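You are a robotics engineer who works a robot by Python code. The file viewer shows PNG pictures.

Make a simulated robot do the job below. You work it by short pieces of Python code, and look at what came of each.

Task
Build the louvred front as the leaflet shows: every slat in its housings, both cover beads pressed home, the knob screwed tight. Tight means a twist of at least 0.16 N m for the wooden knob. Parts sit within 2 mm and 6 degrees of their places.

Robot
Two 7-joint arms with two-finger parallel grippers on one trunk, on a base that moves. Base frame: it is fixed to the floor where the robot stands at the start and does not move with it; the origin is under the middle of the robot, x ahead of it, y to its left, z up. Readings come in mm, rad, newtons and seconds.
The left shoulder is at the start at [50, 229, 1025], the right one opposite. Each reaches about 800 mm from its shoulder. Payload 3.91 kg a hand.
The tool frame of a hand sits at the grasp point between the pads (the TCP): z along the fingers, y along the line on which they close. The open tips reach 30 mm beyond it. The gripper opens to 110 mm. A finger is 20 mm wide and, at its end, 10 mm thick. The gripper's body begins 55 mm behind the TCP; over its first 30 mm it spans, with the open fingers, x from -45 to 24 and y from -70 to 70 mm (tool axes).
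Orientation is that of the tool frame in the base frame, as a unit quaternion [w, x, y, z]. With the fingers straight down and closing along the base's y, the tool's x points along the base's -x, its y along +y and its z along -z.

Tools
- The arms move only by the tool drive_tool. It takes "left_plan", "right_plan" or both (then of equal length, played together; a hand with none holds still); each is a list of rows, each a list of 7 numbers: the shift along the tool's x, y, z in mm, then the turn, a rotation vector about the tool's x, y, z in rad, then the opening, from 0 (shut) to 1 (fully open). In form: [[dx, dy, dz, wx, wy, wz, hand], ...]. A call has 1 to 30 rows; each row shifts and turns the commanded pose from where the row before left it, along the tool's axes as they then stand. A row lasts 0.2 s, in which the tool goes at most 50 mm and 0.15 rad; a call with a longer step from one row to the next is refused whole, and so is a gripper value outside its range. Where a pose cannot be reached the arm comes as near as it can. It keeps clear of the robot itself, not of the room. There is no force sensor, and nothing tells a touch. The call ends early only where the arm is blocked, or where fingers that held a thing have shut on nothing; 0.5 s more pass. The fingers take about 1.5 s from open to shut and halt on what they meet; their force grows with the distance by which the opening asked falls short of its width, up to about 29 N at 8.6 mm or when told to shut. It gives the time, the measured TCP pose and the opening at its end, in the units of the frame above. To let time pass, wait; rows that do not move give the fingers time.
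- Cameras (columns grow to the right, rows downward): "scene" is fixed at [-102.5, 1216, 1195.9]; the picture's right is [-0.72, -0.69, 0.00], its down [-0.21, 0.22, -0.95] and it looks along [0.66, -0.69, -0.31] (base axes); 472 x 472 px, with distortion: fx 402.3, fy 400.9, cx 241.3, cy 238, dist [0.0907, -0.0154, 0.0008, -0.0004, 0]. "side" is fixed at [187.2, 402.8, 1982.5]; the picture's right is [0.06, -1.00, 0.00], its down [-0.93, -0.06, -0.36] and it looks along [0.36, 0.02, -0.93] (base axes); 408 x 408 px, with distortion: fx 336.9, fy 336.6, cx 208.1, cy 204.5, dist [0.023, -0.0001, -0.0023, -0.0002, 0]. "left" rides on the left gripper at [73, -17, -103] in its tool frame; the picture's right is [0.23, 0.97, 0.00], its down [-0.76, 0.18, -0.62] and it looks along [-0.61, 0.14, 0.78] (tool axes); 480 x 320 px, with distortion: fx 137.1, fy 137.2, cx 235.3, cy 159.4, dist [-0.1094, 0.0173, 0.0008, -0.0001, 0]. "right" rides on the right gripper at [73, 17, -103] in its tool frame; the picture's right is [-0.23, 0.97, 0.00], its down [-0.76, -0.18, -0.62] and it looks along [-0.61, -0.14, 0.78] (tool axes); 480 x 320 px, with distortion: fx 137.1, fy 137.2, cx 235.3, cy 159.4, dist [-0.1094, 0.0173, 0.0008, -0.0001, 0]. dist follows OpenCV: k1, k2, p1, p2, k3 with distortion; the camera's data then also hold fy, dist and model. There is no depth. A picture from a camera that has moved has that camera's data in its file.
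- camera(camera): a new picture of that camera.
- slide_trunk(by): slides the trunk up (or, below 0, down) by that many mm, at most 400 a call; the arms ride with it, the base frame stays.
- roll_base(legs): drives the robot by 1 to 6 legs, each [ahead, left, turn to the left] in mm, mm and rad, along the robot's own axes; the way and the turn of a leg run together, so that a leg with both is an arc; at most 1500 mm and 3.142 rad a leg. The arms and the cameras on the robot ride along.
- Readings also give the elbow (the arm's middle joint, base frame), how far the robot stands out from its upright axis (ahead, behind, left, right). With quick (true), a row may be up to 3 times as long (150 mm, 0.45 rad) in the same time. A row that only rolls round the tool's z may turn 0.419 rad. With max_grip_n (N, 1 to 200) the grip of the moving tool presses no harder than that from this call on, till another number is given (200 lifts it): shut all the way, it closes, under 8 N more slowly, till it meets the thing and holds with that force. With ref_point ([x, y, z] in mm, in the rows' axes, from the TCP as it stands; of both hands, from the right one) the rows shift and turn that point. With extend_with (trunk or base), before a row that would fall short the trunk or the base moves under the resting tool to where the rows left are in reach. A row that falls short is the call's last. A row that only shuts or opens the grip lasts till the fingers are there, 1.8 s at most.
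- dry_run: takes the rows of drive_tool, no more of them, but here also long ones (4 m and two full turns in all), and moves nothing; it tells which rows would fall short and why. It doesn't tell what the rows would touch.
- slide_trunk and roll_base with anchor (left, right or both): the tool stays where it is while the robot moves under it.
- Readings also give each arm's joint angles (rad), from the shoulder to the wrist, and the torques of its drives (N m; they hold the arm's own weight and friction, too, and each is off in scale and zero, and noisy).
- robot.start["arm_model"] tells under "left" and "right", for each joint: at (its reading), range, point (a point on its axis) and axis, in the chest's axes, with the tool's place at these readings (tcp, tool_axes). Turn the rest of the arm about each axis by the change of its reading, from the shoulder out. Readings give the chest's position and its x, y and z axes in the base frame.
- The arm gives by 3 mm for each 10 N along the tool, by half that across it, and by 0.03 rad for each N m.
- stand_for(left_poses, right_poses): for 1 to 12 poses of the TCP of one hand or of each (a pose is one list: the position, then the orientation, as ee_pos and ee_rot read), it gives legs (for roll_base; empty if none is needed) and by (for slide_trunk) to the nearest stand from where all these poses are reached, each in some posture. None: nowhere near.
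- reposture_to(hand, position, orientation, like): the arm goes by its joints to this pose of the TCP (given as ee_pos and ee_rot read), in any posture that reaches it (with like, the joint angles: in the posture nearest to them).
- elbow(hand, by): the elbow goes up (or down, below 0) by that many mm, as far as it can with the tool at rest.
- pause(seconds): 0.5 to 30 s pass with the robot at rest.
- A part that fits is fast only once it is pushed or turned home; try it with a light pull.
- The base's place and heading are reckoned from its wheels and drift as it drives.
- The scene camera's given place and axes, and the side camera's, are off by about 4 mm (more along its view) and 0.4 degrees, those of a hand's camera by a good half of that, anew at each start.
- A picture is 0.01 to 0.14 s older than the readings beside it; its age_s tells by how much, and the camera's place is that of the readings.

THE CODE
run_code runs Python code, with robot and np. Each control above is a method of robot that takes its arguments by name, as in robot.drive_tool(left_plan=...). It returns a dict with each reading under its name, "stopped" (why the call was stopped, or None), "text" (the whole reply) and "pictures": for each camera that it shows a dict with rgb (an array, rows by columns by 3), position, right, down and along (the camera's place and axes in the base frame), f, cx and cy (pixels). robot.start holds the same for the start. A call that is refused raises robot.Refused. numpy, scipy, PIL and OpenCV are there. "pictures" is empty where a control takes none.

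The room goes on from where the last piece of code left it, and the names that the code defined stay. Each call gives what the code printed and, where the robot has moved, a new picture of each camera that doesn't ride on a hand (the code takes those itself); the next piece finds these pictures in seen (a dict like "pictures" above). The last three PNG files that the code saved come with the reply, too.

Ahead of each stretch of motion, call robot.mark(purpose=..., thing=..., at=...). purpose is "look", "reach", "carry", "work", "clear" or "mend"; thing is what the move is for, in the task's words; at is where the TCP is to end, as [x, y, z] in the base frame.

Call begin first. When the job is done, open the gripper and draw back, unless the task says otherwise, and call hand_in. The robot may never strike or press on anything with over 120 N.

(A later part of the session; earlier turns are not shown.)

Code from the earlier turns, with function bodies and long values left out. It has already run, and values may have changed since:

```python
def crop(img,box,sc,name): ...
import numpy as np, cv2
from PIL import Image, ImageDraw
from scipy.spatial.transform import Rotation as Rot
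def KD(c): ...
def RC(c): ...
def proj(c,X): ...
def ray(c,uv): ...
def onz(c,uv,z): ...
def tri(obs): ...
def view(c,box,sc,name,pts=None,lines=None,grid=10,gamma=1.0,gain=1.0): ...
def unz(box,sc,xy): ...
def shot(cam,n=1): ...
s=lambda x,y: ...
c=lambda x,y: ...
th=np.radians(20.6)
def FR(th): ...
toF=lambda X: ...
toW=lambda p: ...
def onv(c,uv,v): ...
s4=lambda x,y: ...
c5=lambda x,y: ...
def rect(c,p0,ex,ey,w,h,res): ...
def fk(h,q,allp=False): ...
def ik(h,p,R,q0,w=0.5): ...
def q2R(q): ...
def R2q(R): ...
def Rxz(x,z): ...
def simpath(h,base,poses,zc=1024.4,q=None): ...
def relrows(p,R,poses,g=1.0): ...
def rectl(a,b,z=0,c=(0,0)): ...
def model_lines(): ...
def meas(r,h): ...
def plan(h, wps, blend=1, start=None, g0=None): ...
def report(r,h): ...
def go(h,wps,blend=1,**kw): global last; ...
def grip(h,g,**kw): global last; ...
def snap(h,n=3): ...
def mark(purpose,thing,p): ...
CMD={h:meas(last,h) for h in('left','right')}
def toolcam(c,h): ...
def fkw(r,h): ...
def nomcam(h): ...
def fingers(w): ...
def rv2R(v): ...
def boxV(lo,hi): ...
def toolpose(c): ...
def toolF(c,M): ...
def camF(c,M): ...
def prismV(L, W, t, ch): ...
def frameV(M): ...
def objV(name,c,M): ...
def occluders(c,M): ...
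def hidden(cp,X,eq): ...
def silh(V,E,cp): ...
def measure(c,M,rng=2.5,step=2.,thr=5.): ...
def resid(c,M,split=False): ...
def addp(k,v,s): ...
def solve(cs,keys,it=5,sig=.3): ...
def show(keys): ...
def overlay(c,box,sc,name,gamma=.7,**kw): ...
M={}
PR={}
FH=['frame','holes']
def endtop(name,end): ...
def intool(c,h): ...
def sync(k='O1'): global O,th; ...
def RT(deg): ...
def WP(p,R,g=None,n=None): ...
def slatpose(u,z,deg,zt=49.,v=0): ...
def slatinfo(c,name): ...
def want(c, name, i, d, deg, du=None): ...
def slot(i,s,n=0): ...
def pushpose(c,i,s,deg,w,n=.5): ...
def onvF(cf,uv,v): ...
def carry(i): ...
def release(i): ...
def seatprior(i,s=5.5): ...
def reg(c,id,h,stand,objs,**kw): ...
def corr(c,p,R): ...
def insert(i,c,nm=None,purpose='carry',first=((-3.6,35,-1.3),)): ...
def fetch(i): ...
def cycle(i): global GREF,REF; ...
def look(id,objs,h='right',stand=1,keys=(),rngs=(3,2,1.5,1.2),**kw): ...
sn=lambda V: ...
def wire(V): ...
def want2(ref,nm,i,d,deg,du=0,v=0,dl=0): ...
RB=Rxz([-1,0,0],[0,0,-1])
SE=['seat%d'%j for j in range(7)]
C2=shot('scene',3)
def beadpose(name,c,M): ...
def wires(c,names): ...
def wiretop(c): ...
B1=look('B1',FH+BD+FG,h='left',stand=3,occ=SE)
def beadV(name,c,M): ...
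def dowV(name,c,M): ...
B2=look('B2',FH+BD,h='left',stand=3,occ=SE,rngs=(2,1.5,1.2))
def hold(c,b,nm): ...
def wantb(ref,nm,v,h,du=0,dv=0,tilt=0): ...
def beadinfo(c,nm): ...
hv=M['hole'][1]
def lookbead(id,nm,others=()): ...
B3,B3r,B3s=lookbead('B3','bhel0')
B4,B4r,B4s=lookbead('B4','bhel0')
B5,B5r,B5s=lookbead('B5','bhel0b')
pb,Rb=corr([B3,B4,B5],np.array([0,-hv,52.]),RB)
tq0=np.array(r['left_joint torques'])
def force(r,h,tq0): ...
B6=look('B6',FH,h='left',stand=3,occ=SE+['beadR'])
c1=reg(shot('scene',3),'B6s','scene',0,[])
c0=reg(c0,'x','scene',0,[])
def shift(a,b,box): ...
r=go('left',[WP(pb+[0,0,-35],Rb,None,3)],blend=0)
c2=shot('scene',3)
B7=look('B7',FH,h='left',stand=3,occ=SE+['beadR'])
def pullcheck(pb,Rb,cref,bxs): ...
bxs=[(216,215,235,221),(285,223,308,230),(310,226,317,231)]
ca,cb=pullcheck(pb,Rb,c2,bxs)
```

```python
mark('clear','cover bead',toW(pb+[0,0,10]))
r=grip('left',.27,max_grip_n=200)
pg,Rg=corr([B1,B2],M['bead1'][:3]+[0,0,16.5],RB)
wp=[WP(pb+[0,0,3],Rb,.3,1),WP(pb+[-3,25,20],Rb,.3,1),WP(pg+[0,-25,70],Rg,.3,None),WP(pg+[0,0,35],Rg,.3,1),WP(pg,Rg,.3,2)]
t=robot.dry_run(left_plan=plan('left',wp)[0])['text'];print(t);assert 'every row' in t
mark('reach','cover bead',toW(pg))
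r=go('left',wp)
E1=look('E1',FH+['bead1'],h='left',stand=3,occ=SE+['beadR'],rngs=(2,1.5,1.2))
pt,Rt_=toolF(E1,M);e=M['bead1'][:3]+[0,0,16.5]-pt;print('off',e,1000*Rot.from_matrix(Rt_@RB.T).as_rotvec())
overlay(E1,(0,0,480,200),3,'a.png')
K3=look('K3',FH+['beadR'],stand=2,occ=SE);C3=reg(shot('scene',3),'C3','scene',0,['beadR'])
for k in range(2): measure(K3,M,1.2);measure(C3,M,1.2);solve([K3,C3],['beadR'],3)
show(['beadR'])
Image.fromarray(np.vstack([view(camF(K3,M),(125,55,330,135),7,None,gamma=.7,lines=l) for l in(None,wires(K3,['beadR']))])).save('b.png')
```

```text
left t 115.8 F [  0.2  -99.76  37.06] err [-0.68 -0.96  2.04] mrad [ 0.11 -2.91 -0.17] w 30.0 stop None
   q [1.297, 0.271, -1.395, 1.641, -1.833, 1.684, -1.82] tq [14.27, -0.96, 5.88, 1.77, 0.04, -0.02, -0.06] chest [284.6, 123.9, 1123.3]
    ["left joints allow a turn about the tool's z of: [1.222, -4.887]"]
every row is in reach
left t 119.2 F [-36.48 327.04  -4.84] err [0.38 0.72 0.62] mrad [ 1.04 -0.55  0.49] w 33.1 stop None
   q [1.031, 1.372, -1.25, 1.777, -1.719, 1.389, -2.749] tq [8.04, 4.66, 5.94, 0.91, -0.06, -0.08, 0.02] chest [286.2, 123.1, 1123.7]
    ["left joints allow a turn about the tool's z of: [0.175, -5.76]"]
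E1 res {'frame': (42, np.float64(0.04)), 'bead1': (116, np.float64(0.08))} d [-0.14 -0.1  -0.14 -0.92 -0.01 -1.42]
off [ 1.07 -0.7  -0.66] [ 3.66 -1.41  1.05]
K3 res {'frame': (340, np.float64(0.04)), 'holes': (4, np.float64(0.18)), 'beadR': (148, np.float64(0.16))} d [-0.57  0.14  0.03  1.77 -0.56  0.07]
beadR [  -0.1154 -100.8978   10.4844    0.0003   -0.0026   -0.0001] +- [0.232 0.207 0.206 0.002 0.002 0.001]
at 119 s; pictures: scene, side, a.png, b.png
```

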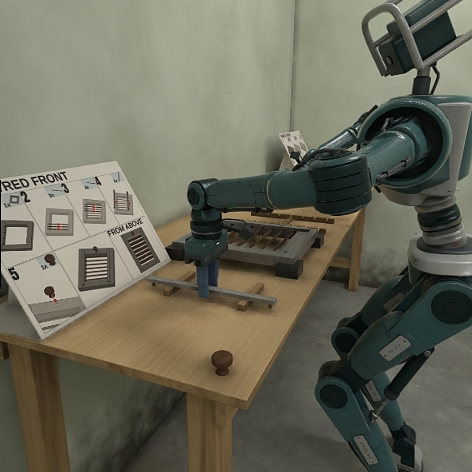

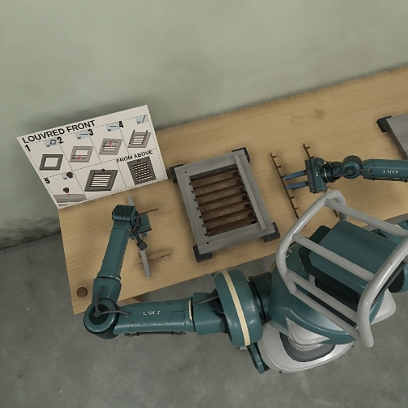

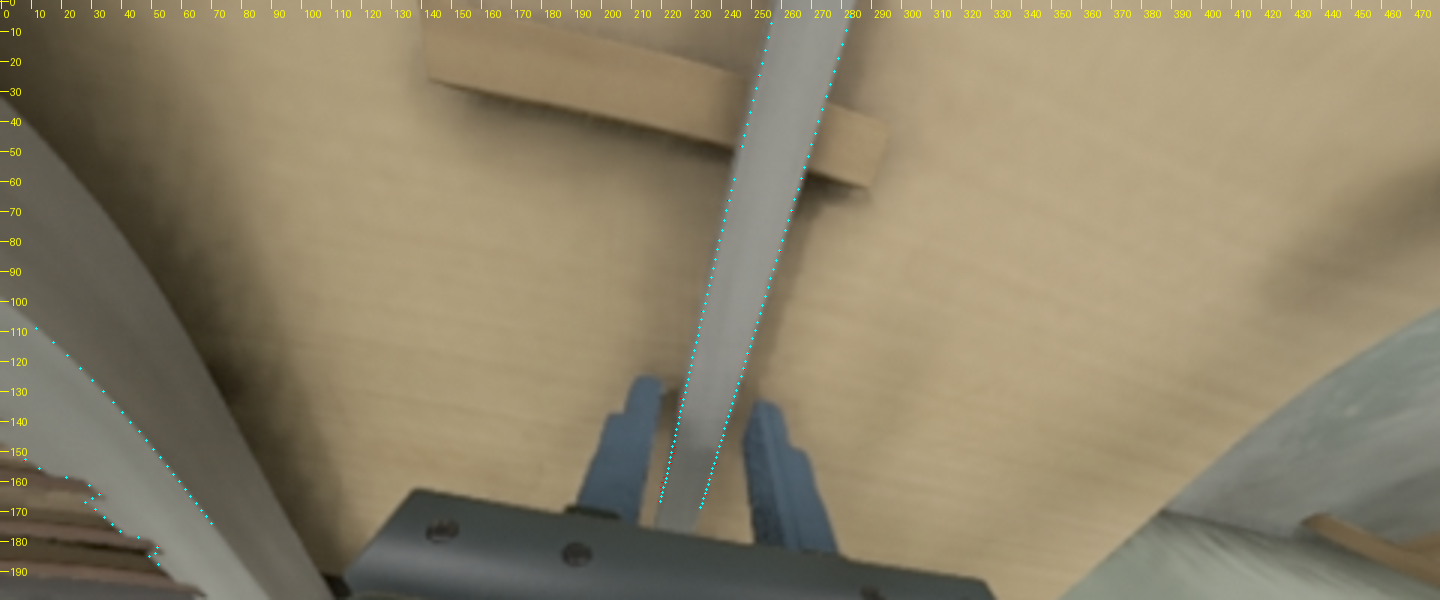

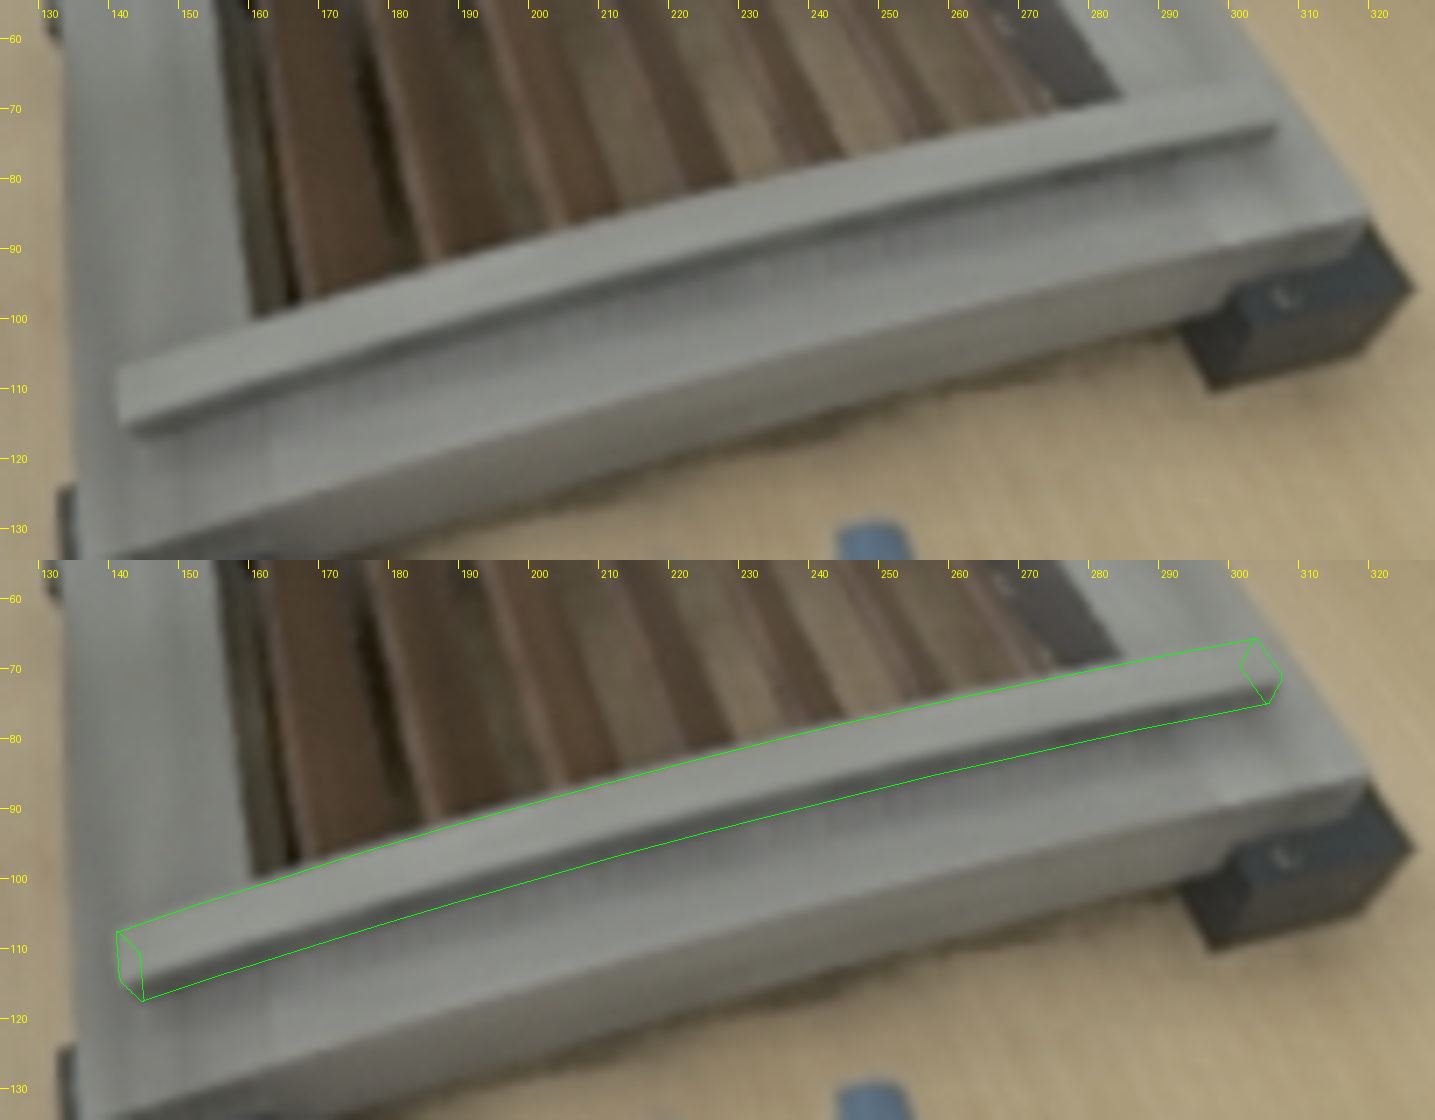

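```python
r=grip('left',0);assert 13<r['left_width']<18.5
E2=look('E2',FH+['bead1'],h='left',stand=3,occ=SE+['beadR'],rngs=(2,1.5,1.2))
hold(E2,'bead1','bhel1');M['bhel1'][1]=PR['bhel1'][0][1]=.45;M['bhel1'][2]-=.5;PR['bhel1'][0][2]-=.5
p0=toF(CMD['left'][0]);ph,Rh=wantb([B3,B4,B2,E2],'bhel1',hv,4)
mark('carry','cover bead',toW(ph))
r=go('left',[WP(p0+[0,0,8],RB,None,1),WP(p0+[0,0,35],RB,None,1),WP(p0+[0,-25,68],RB,None,1),WP(ph+[-14,45,24],RB,None,4),WP(ph+[-2,6,17],Rh,None,1),WP(ph,Rh,None,2)])
assert r['stopped'] is None
E3,E3r,E3s=lookbead('E3','bhel1',['beadR'])
```

```text
left t 120.0 F [-36.51 326.95  -4.94] err [0.35 0.63 0.52] mrad [ 1.04 -0.55  0.49] w 16.9 stop None
   q [1.031, 1.372, -1.25, 1.778, -1.719, 1.389, -2.749] tq [8.61, 5.5, 5.95, 0.92, 0.0, 0.02, -0.01] chest [286.2, 123.1, 1123.7]
    ["left joints allow a turn about the tool's z of: [0.175, -5.76]"]
E2 res {'frame': (41, np.float64(0.04)), 'bead1': (82, np.float64(0.07))} d [ 0.33 -1.03 -0.9  -0.91 -1.71  1.14]
in grip [-0.55  0.34 16.32] [3.29 3.38 3.98]
left t 122.5 F [  0.25 100.51  43.06] err [ 0.63 -0.54  0.82] mrad [-0.86 -3.04  2.42] w 16.9 stop None
   q [1.222, 0.85, -1.272, 1.901, -1.78, 1.669, -2.147] tq [11.72, 2.12, 5.97, 1.67, -0.05, -0.09, -0.03] chest [284.9, 122.5, 1123.8]
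    ["left joints allow a turn about the tool's z of: [0.873, -5.236]"]
E3 res {'frame': (147, np.float64(0.11)), 'bhel1': (67, np.float64(0.05))} d [-0.43  0.65 -0.92 -1.73 -1.55 -0.33]
near tip off [-0.12  0.88  4.59]  far tip off [-0.12  1.5   5.78]  rot [-2.54 -4.15  2.15] true-cmd [-0.5   0.17  0.59]
E3r res {'frame': (290, np.float64(0.05)), 'holes': (4, np.float64(3.25)), 'bhel1': (84, np.float64(0.21)), 'dowl+bhel1': (2, np.float64(0.26)), 'dowl-bhel1': (2, np.float64(0.27))} d [-0.36  0.09 -0.51  3.36 -1.06  0.75]
bhel1 [-0.8606  0.5687 16.4167  0.0009  0.0041  0.0012] +- [0.34  0.108 0.26  0.009 0.002 0.001]
near tip off [0.76 1.21 3.72]  far tip off [0.76 0.96 4.47]  rot [-4.22 -2.64 -0.89] true-cmd [0.11 0.1  0.26]
at 123 s; pictures: scene, side, a.png, b.png, c.png
```

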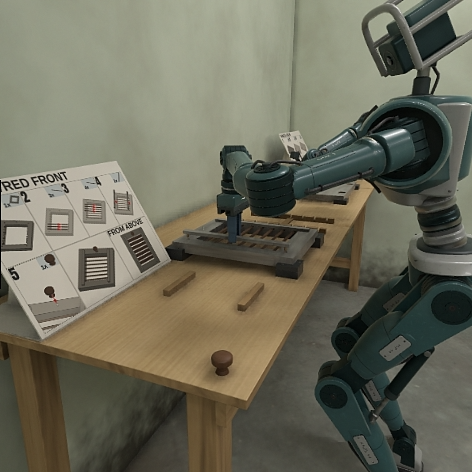

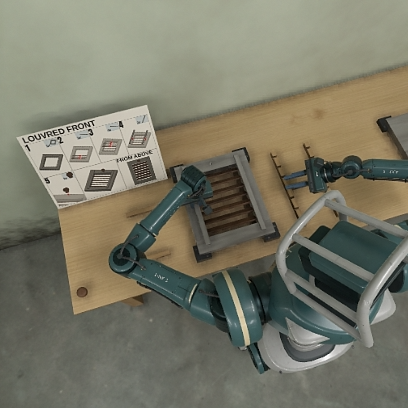

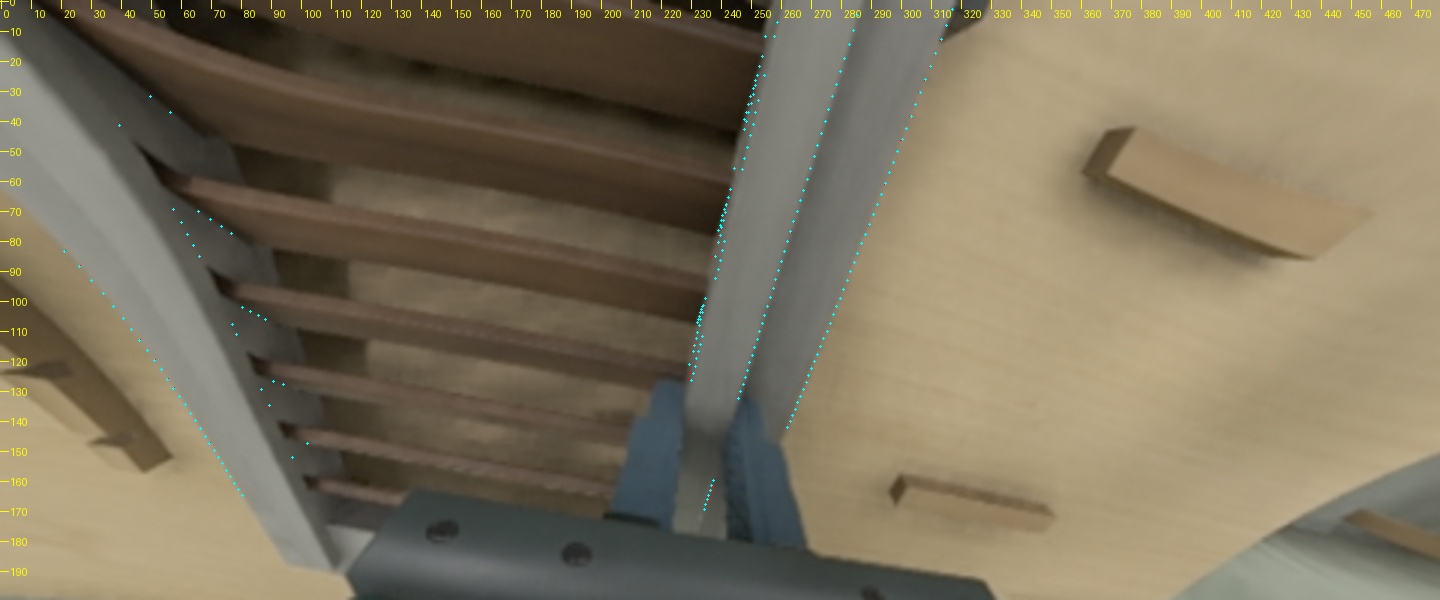

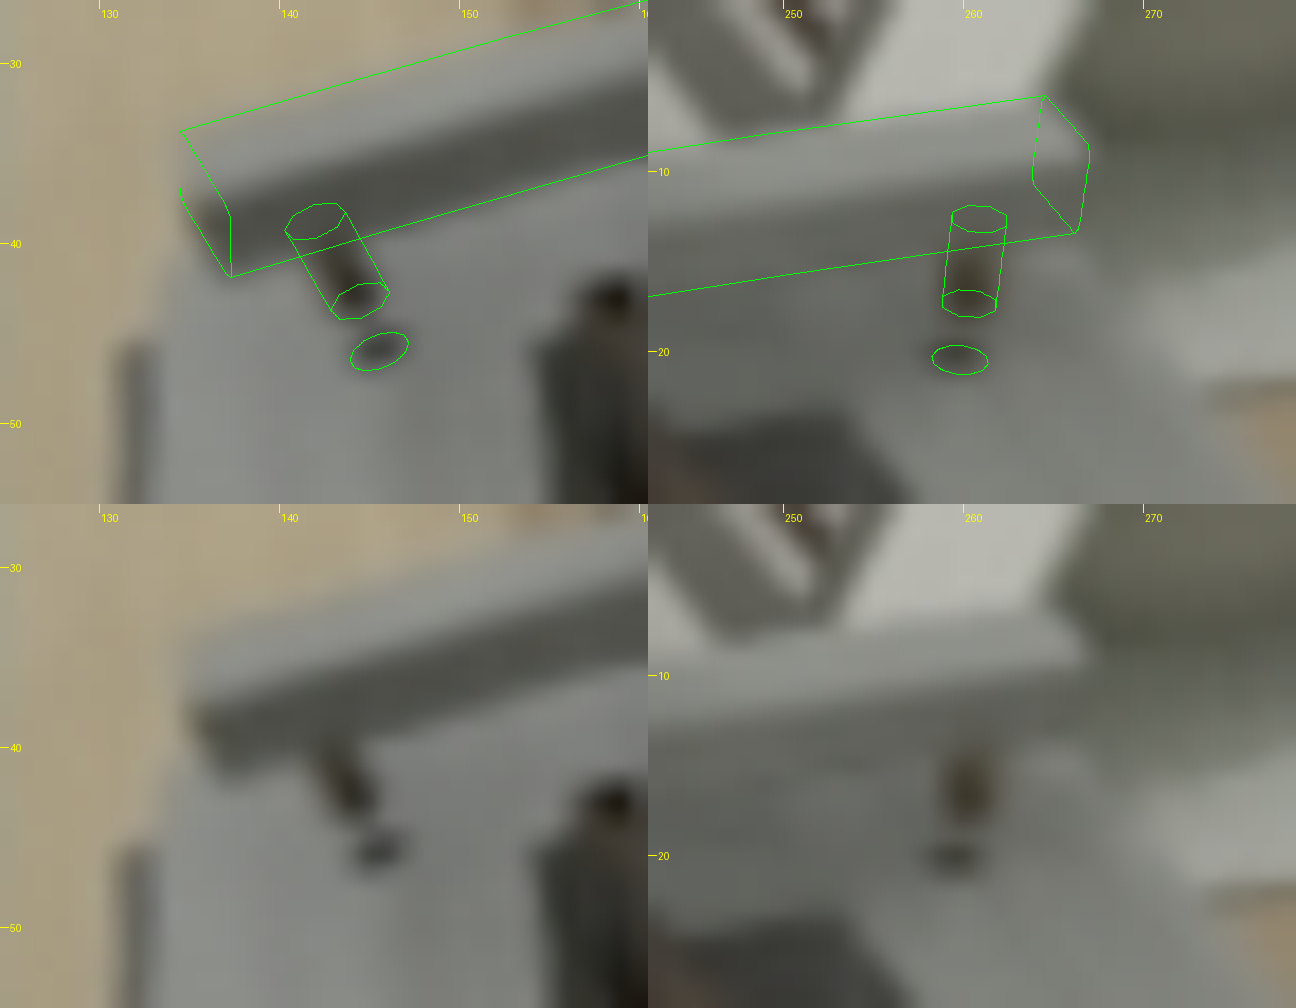

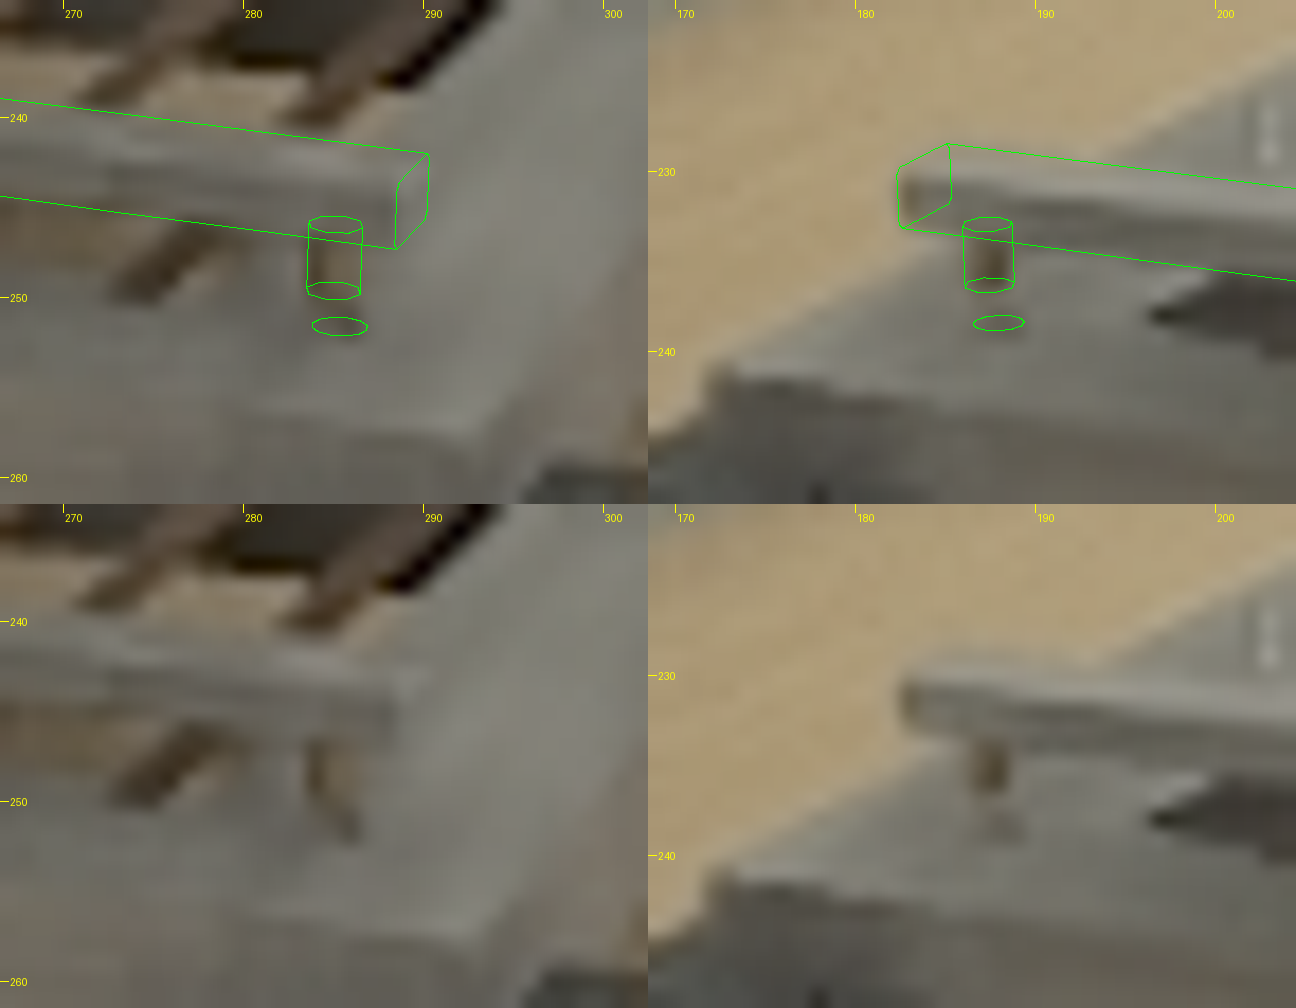

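```python
o=E3['obs']['frame'];V=objV('frame',E3,M);vv=V[o[:,0].astype(int),1];E3['obs']['frame']=o[~((vv>90)&(vv<105))];E3r['obs'].pop('holes',None)
solve([E3,E3r,E3s],['bhel1'],4);beadinfo(E3,'bhel1')
W=[wantb([E3,E3,E3,E2],'bhel1',hv,h) for h in(2,0,-2,-4.5,-7)];mark('carry','cover bead',toW(W[-1][0]))
r=go('left',[WP(p,R,None,1) for p,R in W])
addp('bhel1b',M['bhel1'],[.5,.1,2,.01,.02,.002])
E5,E5r,E5s=lookbead('E5','bhel1b',['beadR'])
```

```text
near tip off [0.85 1.45 3.7 ]  far tip off [0.85 0.88 4.46]  rot [-4.6  -2.65 -1.99] true-cmd [0.43 0.21 0.14]
left t 124.0 F [-0.89 99.44 33.26] err [ 0.15 -0.44  1.82] mrad [ 3.28 -8.29 -0.47] w 16.9 stop None
   q [1.206, 0.845, -1.286, 1.902, -1.808, 1.655, -2.14] tq [10.66, 1.2, 5.03, 1.59, 0.28, -0.19, 0.06] chest [284.6, 122.5, 1123.8]
    ["left joints allow a turn about the tool's z of: [0.873, -5.236]"]
E5 res {'frame': (144, np.float64(0.14)), 'bhel1b': (82, np.float64(0.14))} d [  0.04   1.6   -1.93 -11.98  -4.32  -1.68]
near tip off [-0.65 -0.45 -4.75]  far tip off [-0.65  0.95 -3.7 ]  rot [-27.41  -3.75   4.84] true-cmd [-0.54  1.15  0.58]
E5r res {'frame': (279, np.float64(0.05)), 'bhel1b': (65, np.float64(0.38)), 'dowl-bhel1b': (2, np.float64(0.6))} d [ 0.2  -0.09  0.08  2.7   0.55  0.2 ]
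bhel1b [-0.5485  0.3804 15.0586  0.0222 -0.0105 -0.0003] +- [0.339 0.08  0.291 0.009 0.002 0.001]
near tip off [ 0.28  0.3  -8.64]  far tip off [ 0.19 -0.12 -1.41]  rot [-25.   -25.23  -1.79] true-cmd [-0.05  0.91  0.57]
at 124 s; pictures: scene, side, a.png, b.png, c.png
```

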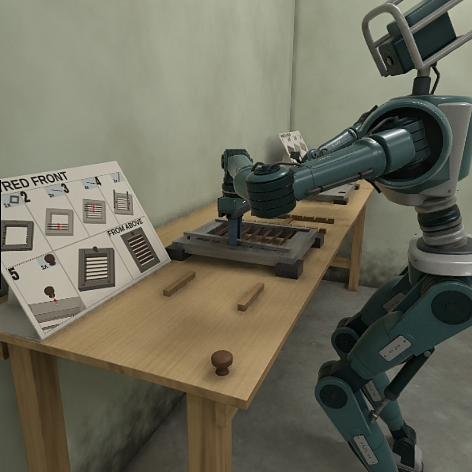

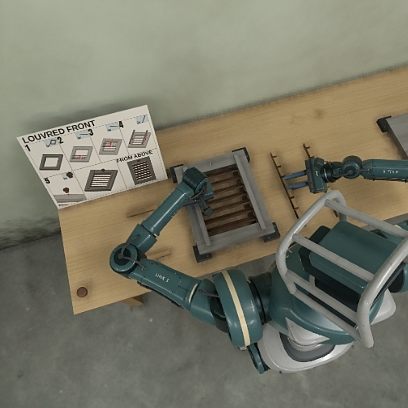

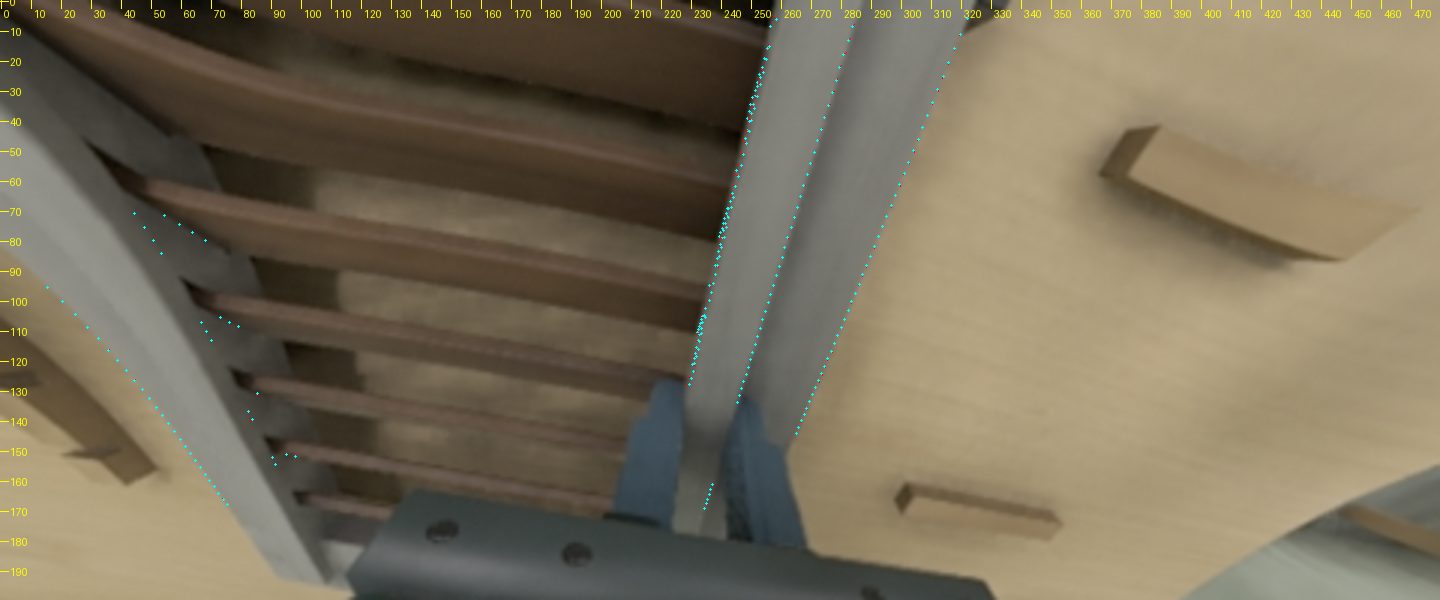

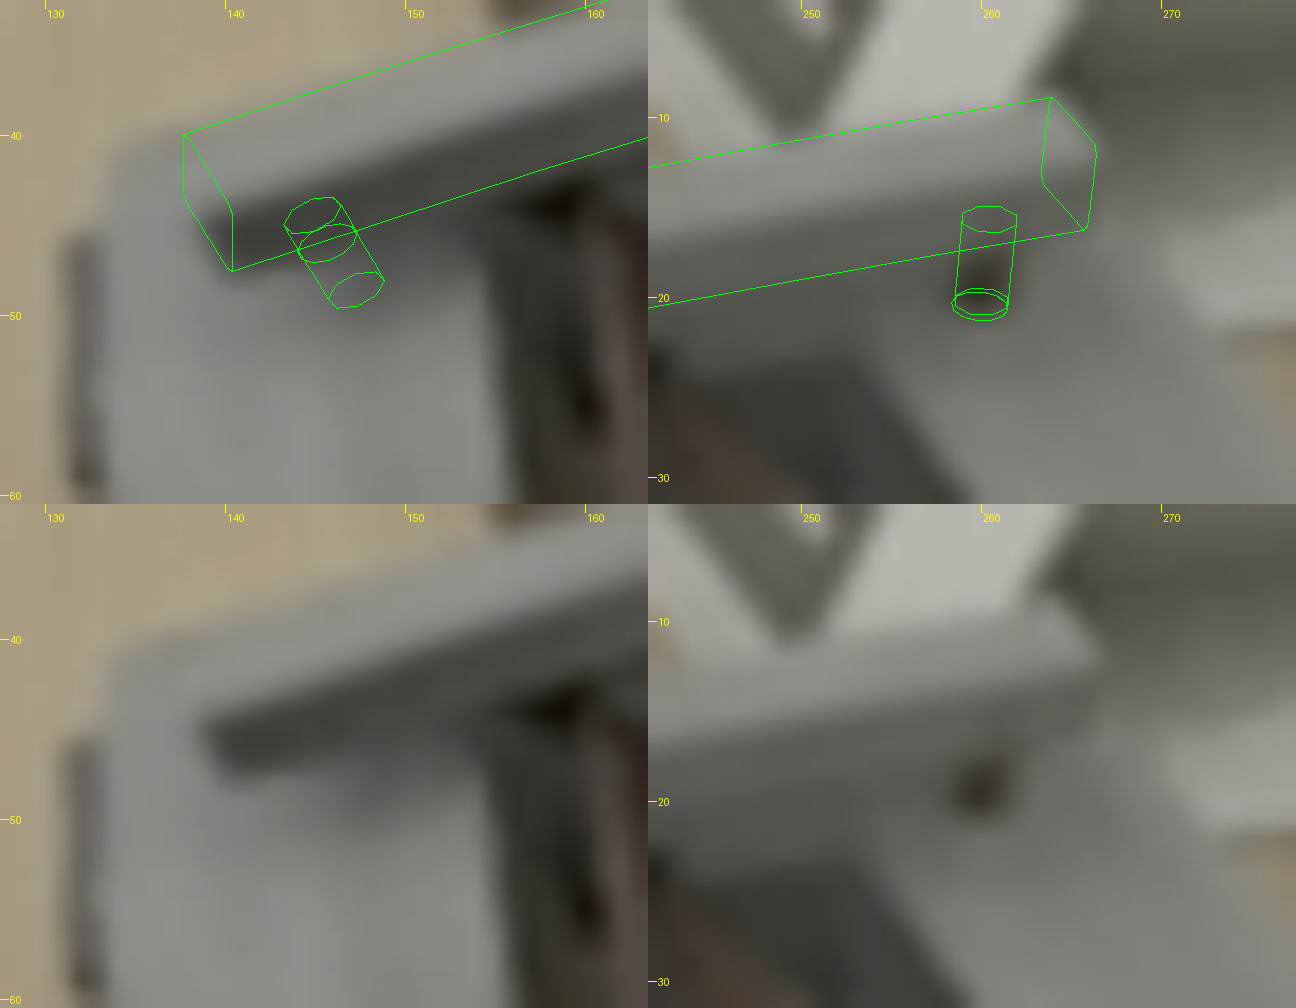

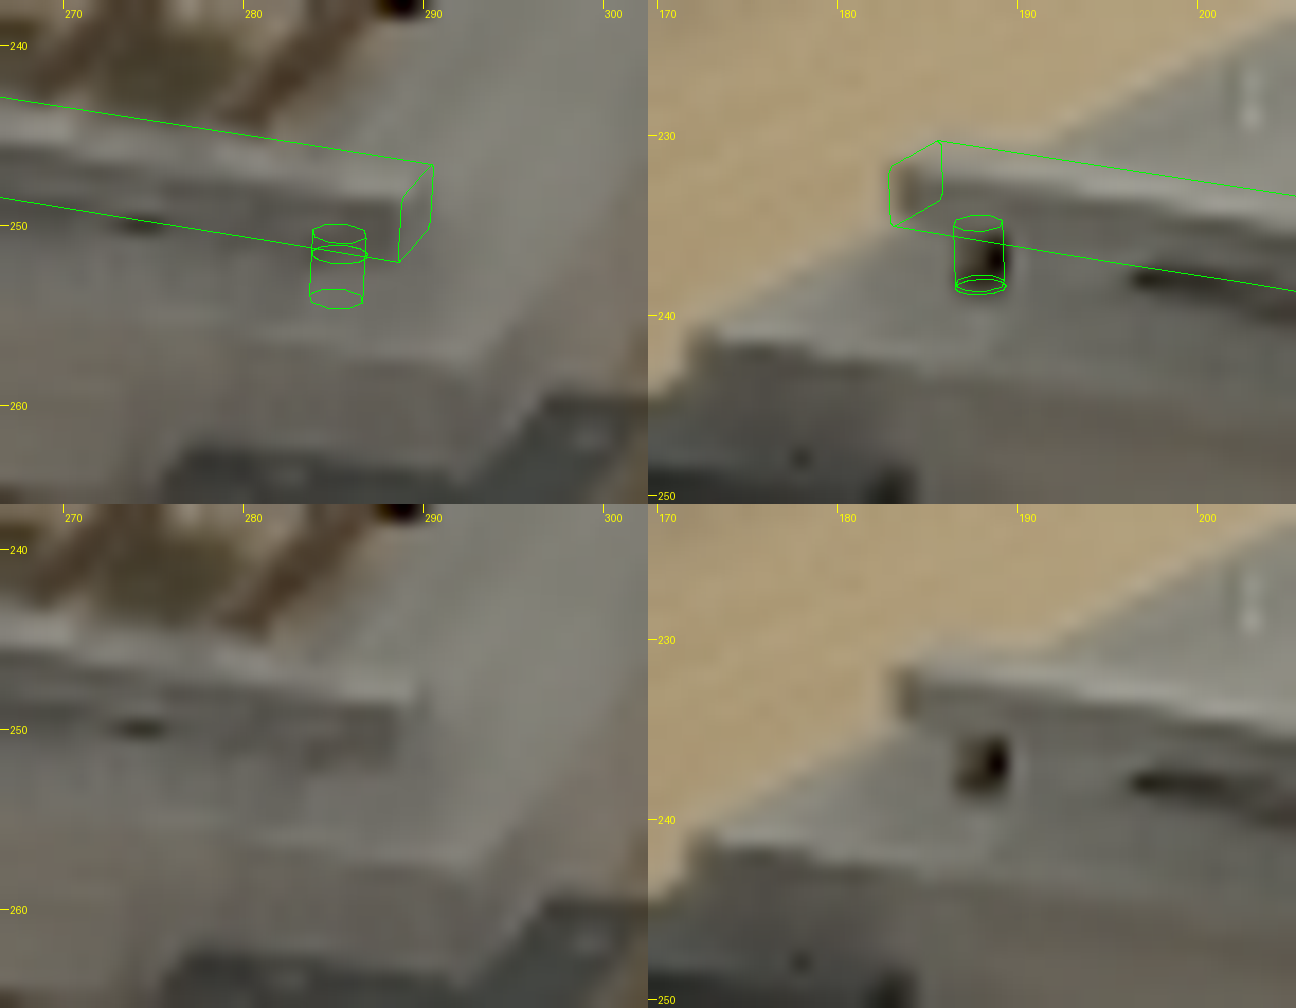

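```python
o=E5['obs']['frame'];V=objV('frame',E5,M);vv=V[o[:,0].astype(int),1];E5['obs']['frame']=o[~((vv>90)&(vv<105))]
solve([E5,E5r,E5s],['bhel1b'],4);beadinfo(E5,'bhel1b')
mark('work','cover bead',toW((0,hv,40)))
r=grip('left',.215)
ca=shot('scene',3)
Image.fromarray(np.vstack([view(cc,(175,224,300,258),11,None,gamma=.7) for cc in(E5s,ca)])).save('b.png')
view(snap('right'),(125,0,280,60),9,'a.png',gamma=.7)
```

```text
near tip off [ 0.42 -0.1  -8.57]  far tip off [ 0.32 -0.91 -1.31]  rot [-13.44 -25.31  -2.98] true-cmd [ 0.07 -0.15  1.63]
left t 124.5 F [-2.96 99.88 32.46] err [-1.92  0.    1.02] mrad [ 2.36 -2.03 -2.43] w 23.8 stop None
   q [1.203, 0.845, -1.286, 1.899, -1.803, 1.653, -2.143] tq [12.52, 1.0, 6.12, 1.2, 0.13, 0.07, -0.08] chest [284.8, 122.5, 1123.7]
    ["left joints allow a turn about the tool's z of: [0.873, -5.236]"]
at 125 s; pictures: scene, side, b.png, a.png
```

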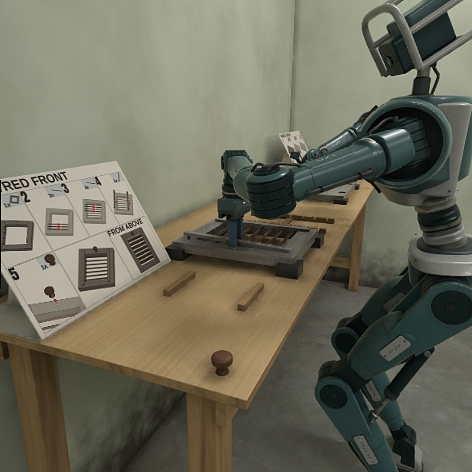

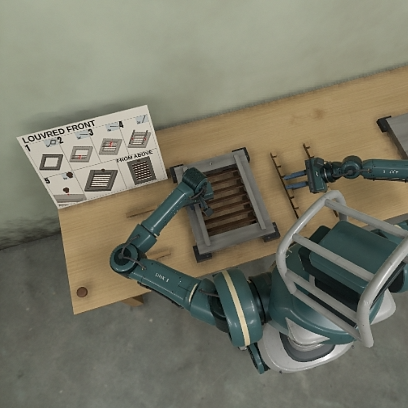

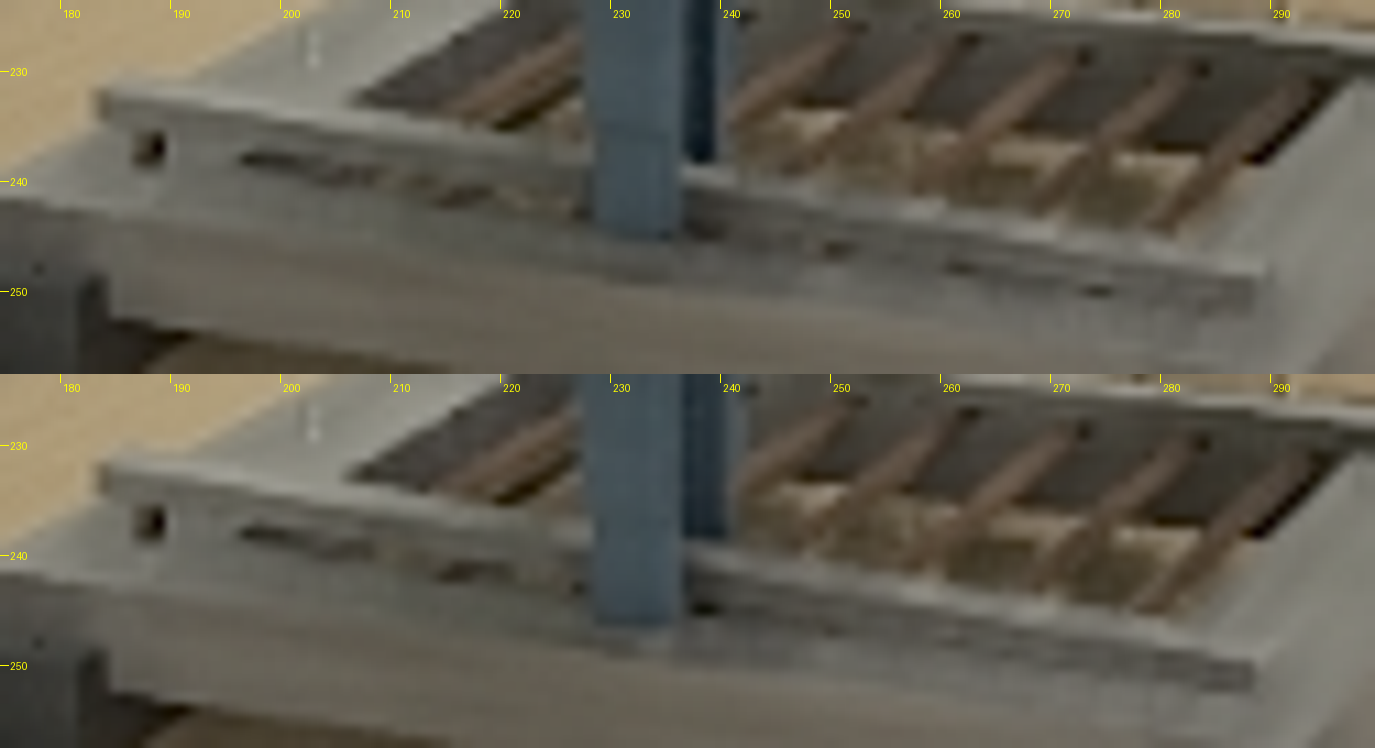

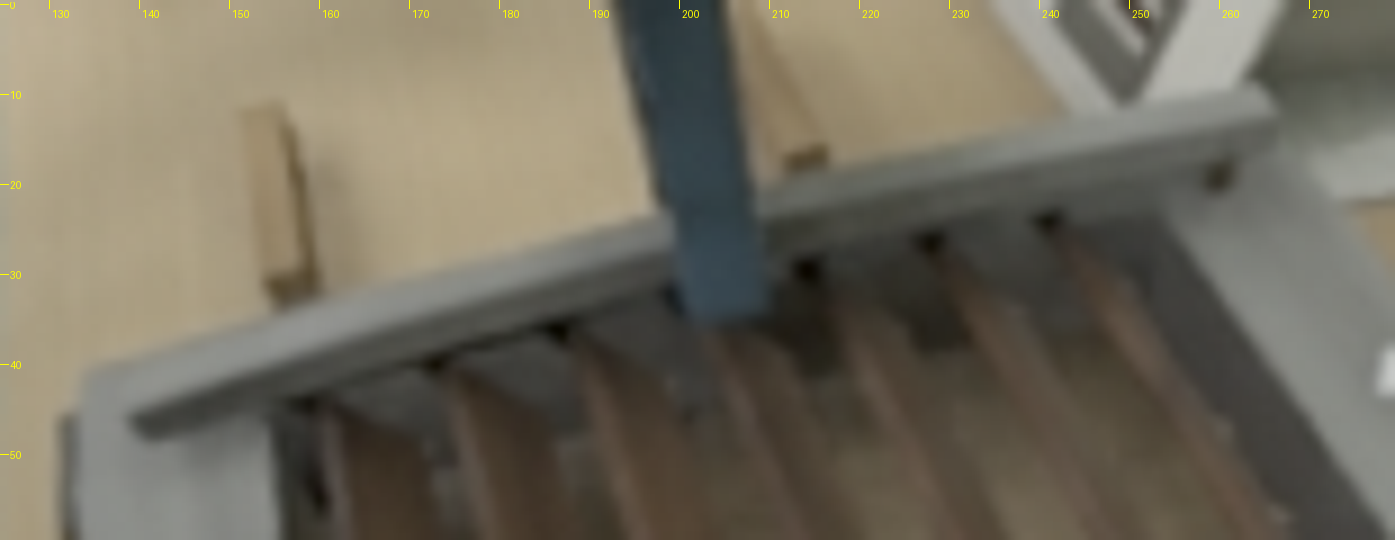

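```python
def dropinner(c):
    if 'frame' in c['obs']:
        o=c['obs']['frame'];V=objV('frame',c,M);vv=abs(V[o[:,0].astype(int),1]);zz=V[o[:,0].astype(int),2];c['obs']['frame']=o[~((vv>90)&(vv<105)&(zz>-1))]
def freebead(id,nm):
    c=snap('left');reg(c,id,'left',3,['frame',nm,'beadR']+SE[:5]);k=snap('right');reg(k,id+'r','right',2,['frame',nm],occ=SE+['beadR'],tie=c)
    s=reg(shot('scene',3),id+'s','scene',0,[nm,'dowl-'+nm],tie=c);t=reg(shot('side',3),id+'t','side',0,[nm],tie=c)
    for rng in(2,1.5,1.2,1.2):
        for cc in(c,k,s): measure(cc,M,rng if cc is c else 1.2);dropinner(cc)
        solve([c,k,s],[nm],3)
    show([nm]);beadinfo(c,nm);return c,k,s,t
addp('beadL',[0,hv,16,0,-.03,0],[.5,1,2,.01,.02,.01])
E6,E6r,E6s,E6t=freebead('E6','beadL')
overlay(E6,(0,0,480,200),3,'a.png')
a=np.linspace(0,2*np.pi,13);hl=[h+3.3*np.stack([np.cos(a),np.sin(a),0*a],1) for h in objV('holes',E6,M)]
ims=[]
for cc,ref in((E6r,K3),(E6s,C2)):
    cf=camF(cc,M);q=proj(cf,[143,100.5,4])[0].round().astype(int);bx=(q[0]-9,q[1]-9,q[0]+9,q[1]+7)
    ims.append(np.hstack([view(cf,bx,26,None,gamma=.7,lines=wires(cc,['beadL','dowl-beadL'])+hl),view(cf,bx,26,None,gamma=.7,pts=[[143.23,hv,0]]),view(camF(ref,M),bx,26,None,gamma=.7,pts=[[143.23,hv,0]])]))
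Image.fromarray(np.vstack(ims)).save('b.png')
```

```text
beadL [ -0.1745 100.5148  15.7925  -0.004   -0.0369  -0.0094] +- [0.297 0.14  0.167 0.009 0.002 0.002]
near tip off [  0.74   1.27 -11.49]  far tip off [ 0.53 -1.39 -0.9 ]  rot [ -4.01 -36.95  -9.37] true-cmd [-0.08 -0.51 -0.44]
at 125 s; pictures: a.png, b.png
```

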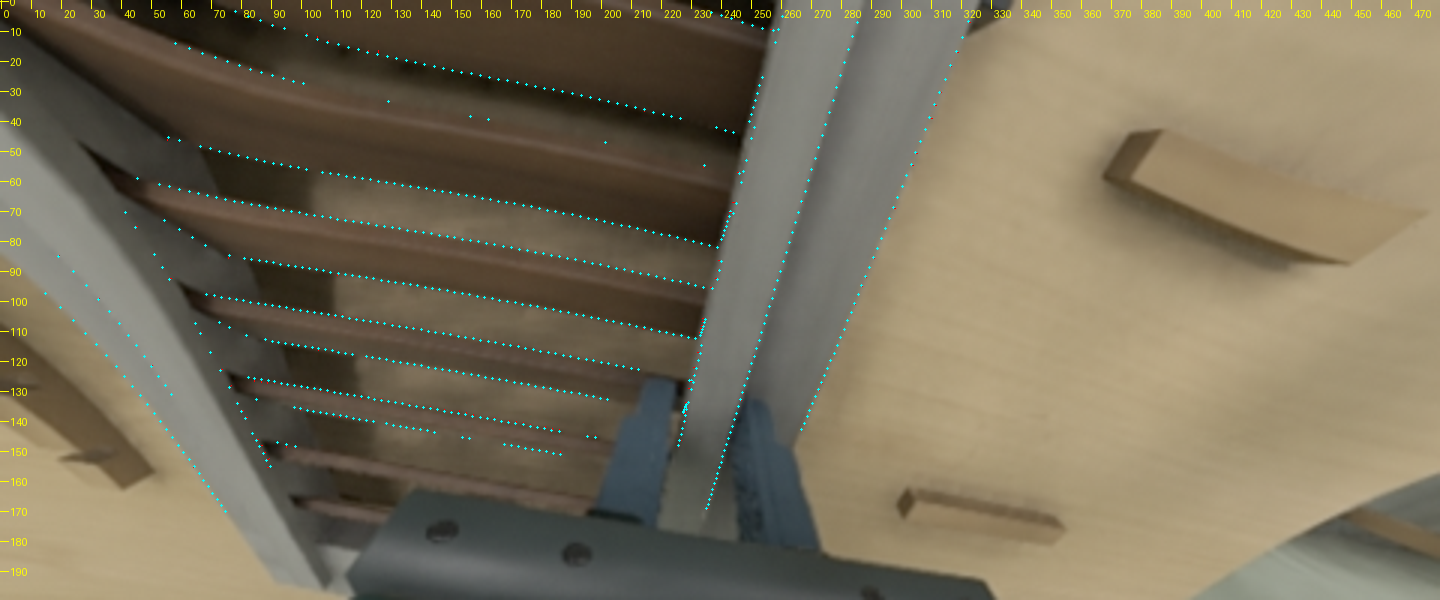

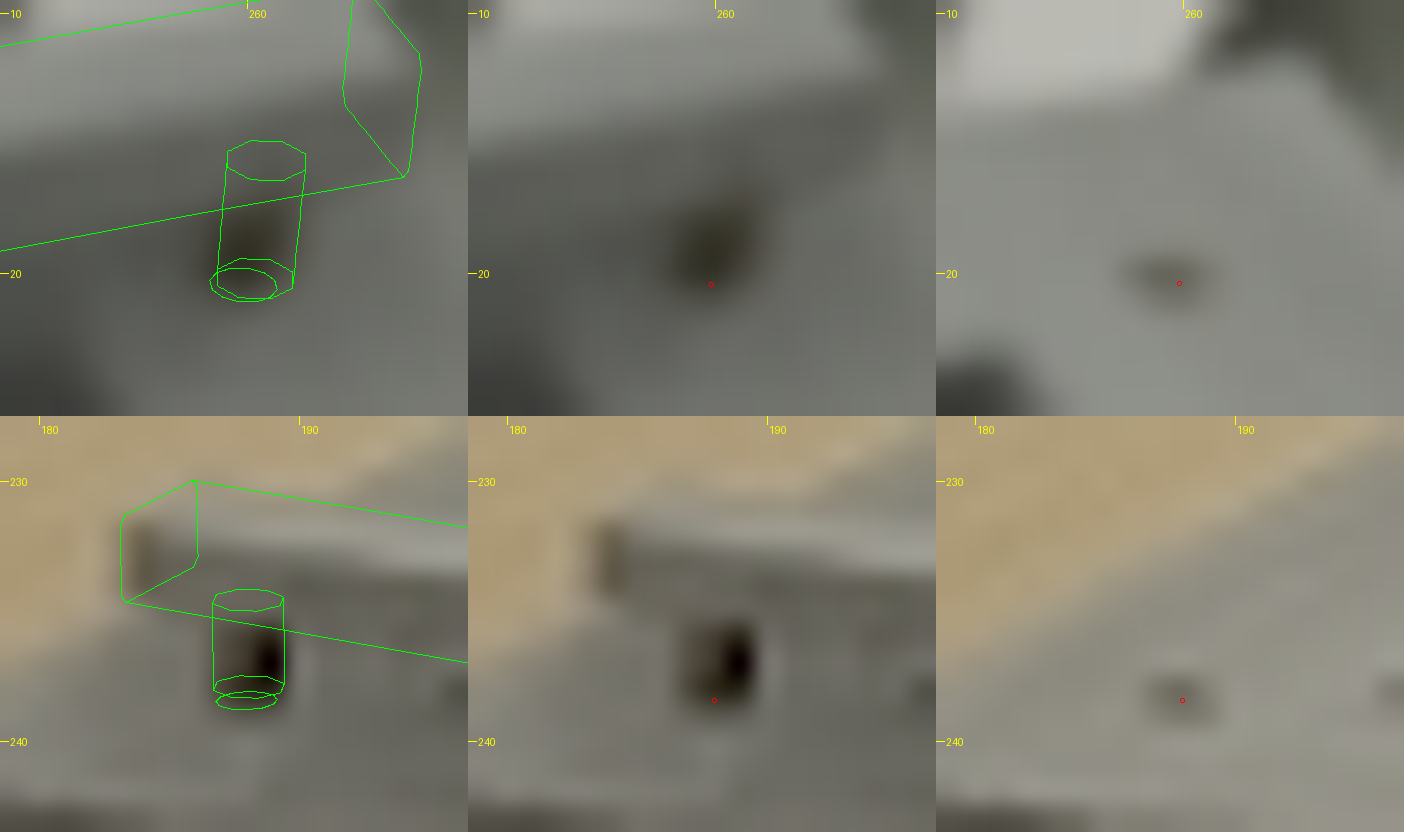

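```python
pc,Rc=CMD['left'];mark('mend','cover bead',pc+FR(th)@[0,5,0])
def farhigh(c): return np.asarray(c['rgb'])[231:234,183:186].mean()-np.asarray(E6s['rgb'])[231:234,183:186].mean()
for dv,n in((4.5,4),(5.2,1),(5.9,1)):
    r=go('left',[(pc+FR(th)@[0,dv,0],Rc,None,n)],blend=0)
    cb=shot('scene',3);print(farhigh(cb))
    if abs(farhigh(cb))>8: break
Image.fromarray(np.vstack([view(cc,(175,224,300,258),11,None,gamma=.7) for cc in(E6s,cb)])).save('b.png')
view(snap('right'),(125,0,280,60),9,'a.png',gamma=.7)
```

```text
left t 125.8 F [ -1.96 103.46  32.36] err [-0.92 -0.92  0.92] mrad [ 0.39 -1.68 -2.43] w 23.8 stop None
   q [1.204, 0.853, -1.285, 1.897, -1.799, 1.653, -2.154] tq [12.38, 2.07, 6.11, 1.68, 0.11, 0.08, 0.01] chest [284.8, 122.5, 1123.8]
    ["left joints allow a turn about the tool's z of: [0.873, -5.236]"]
28.370370370370367
at 126 s; pictures: scene, side, b.png, a.png
```

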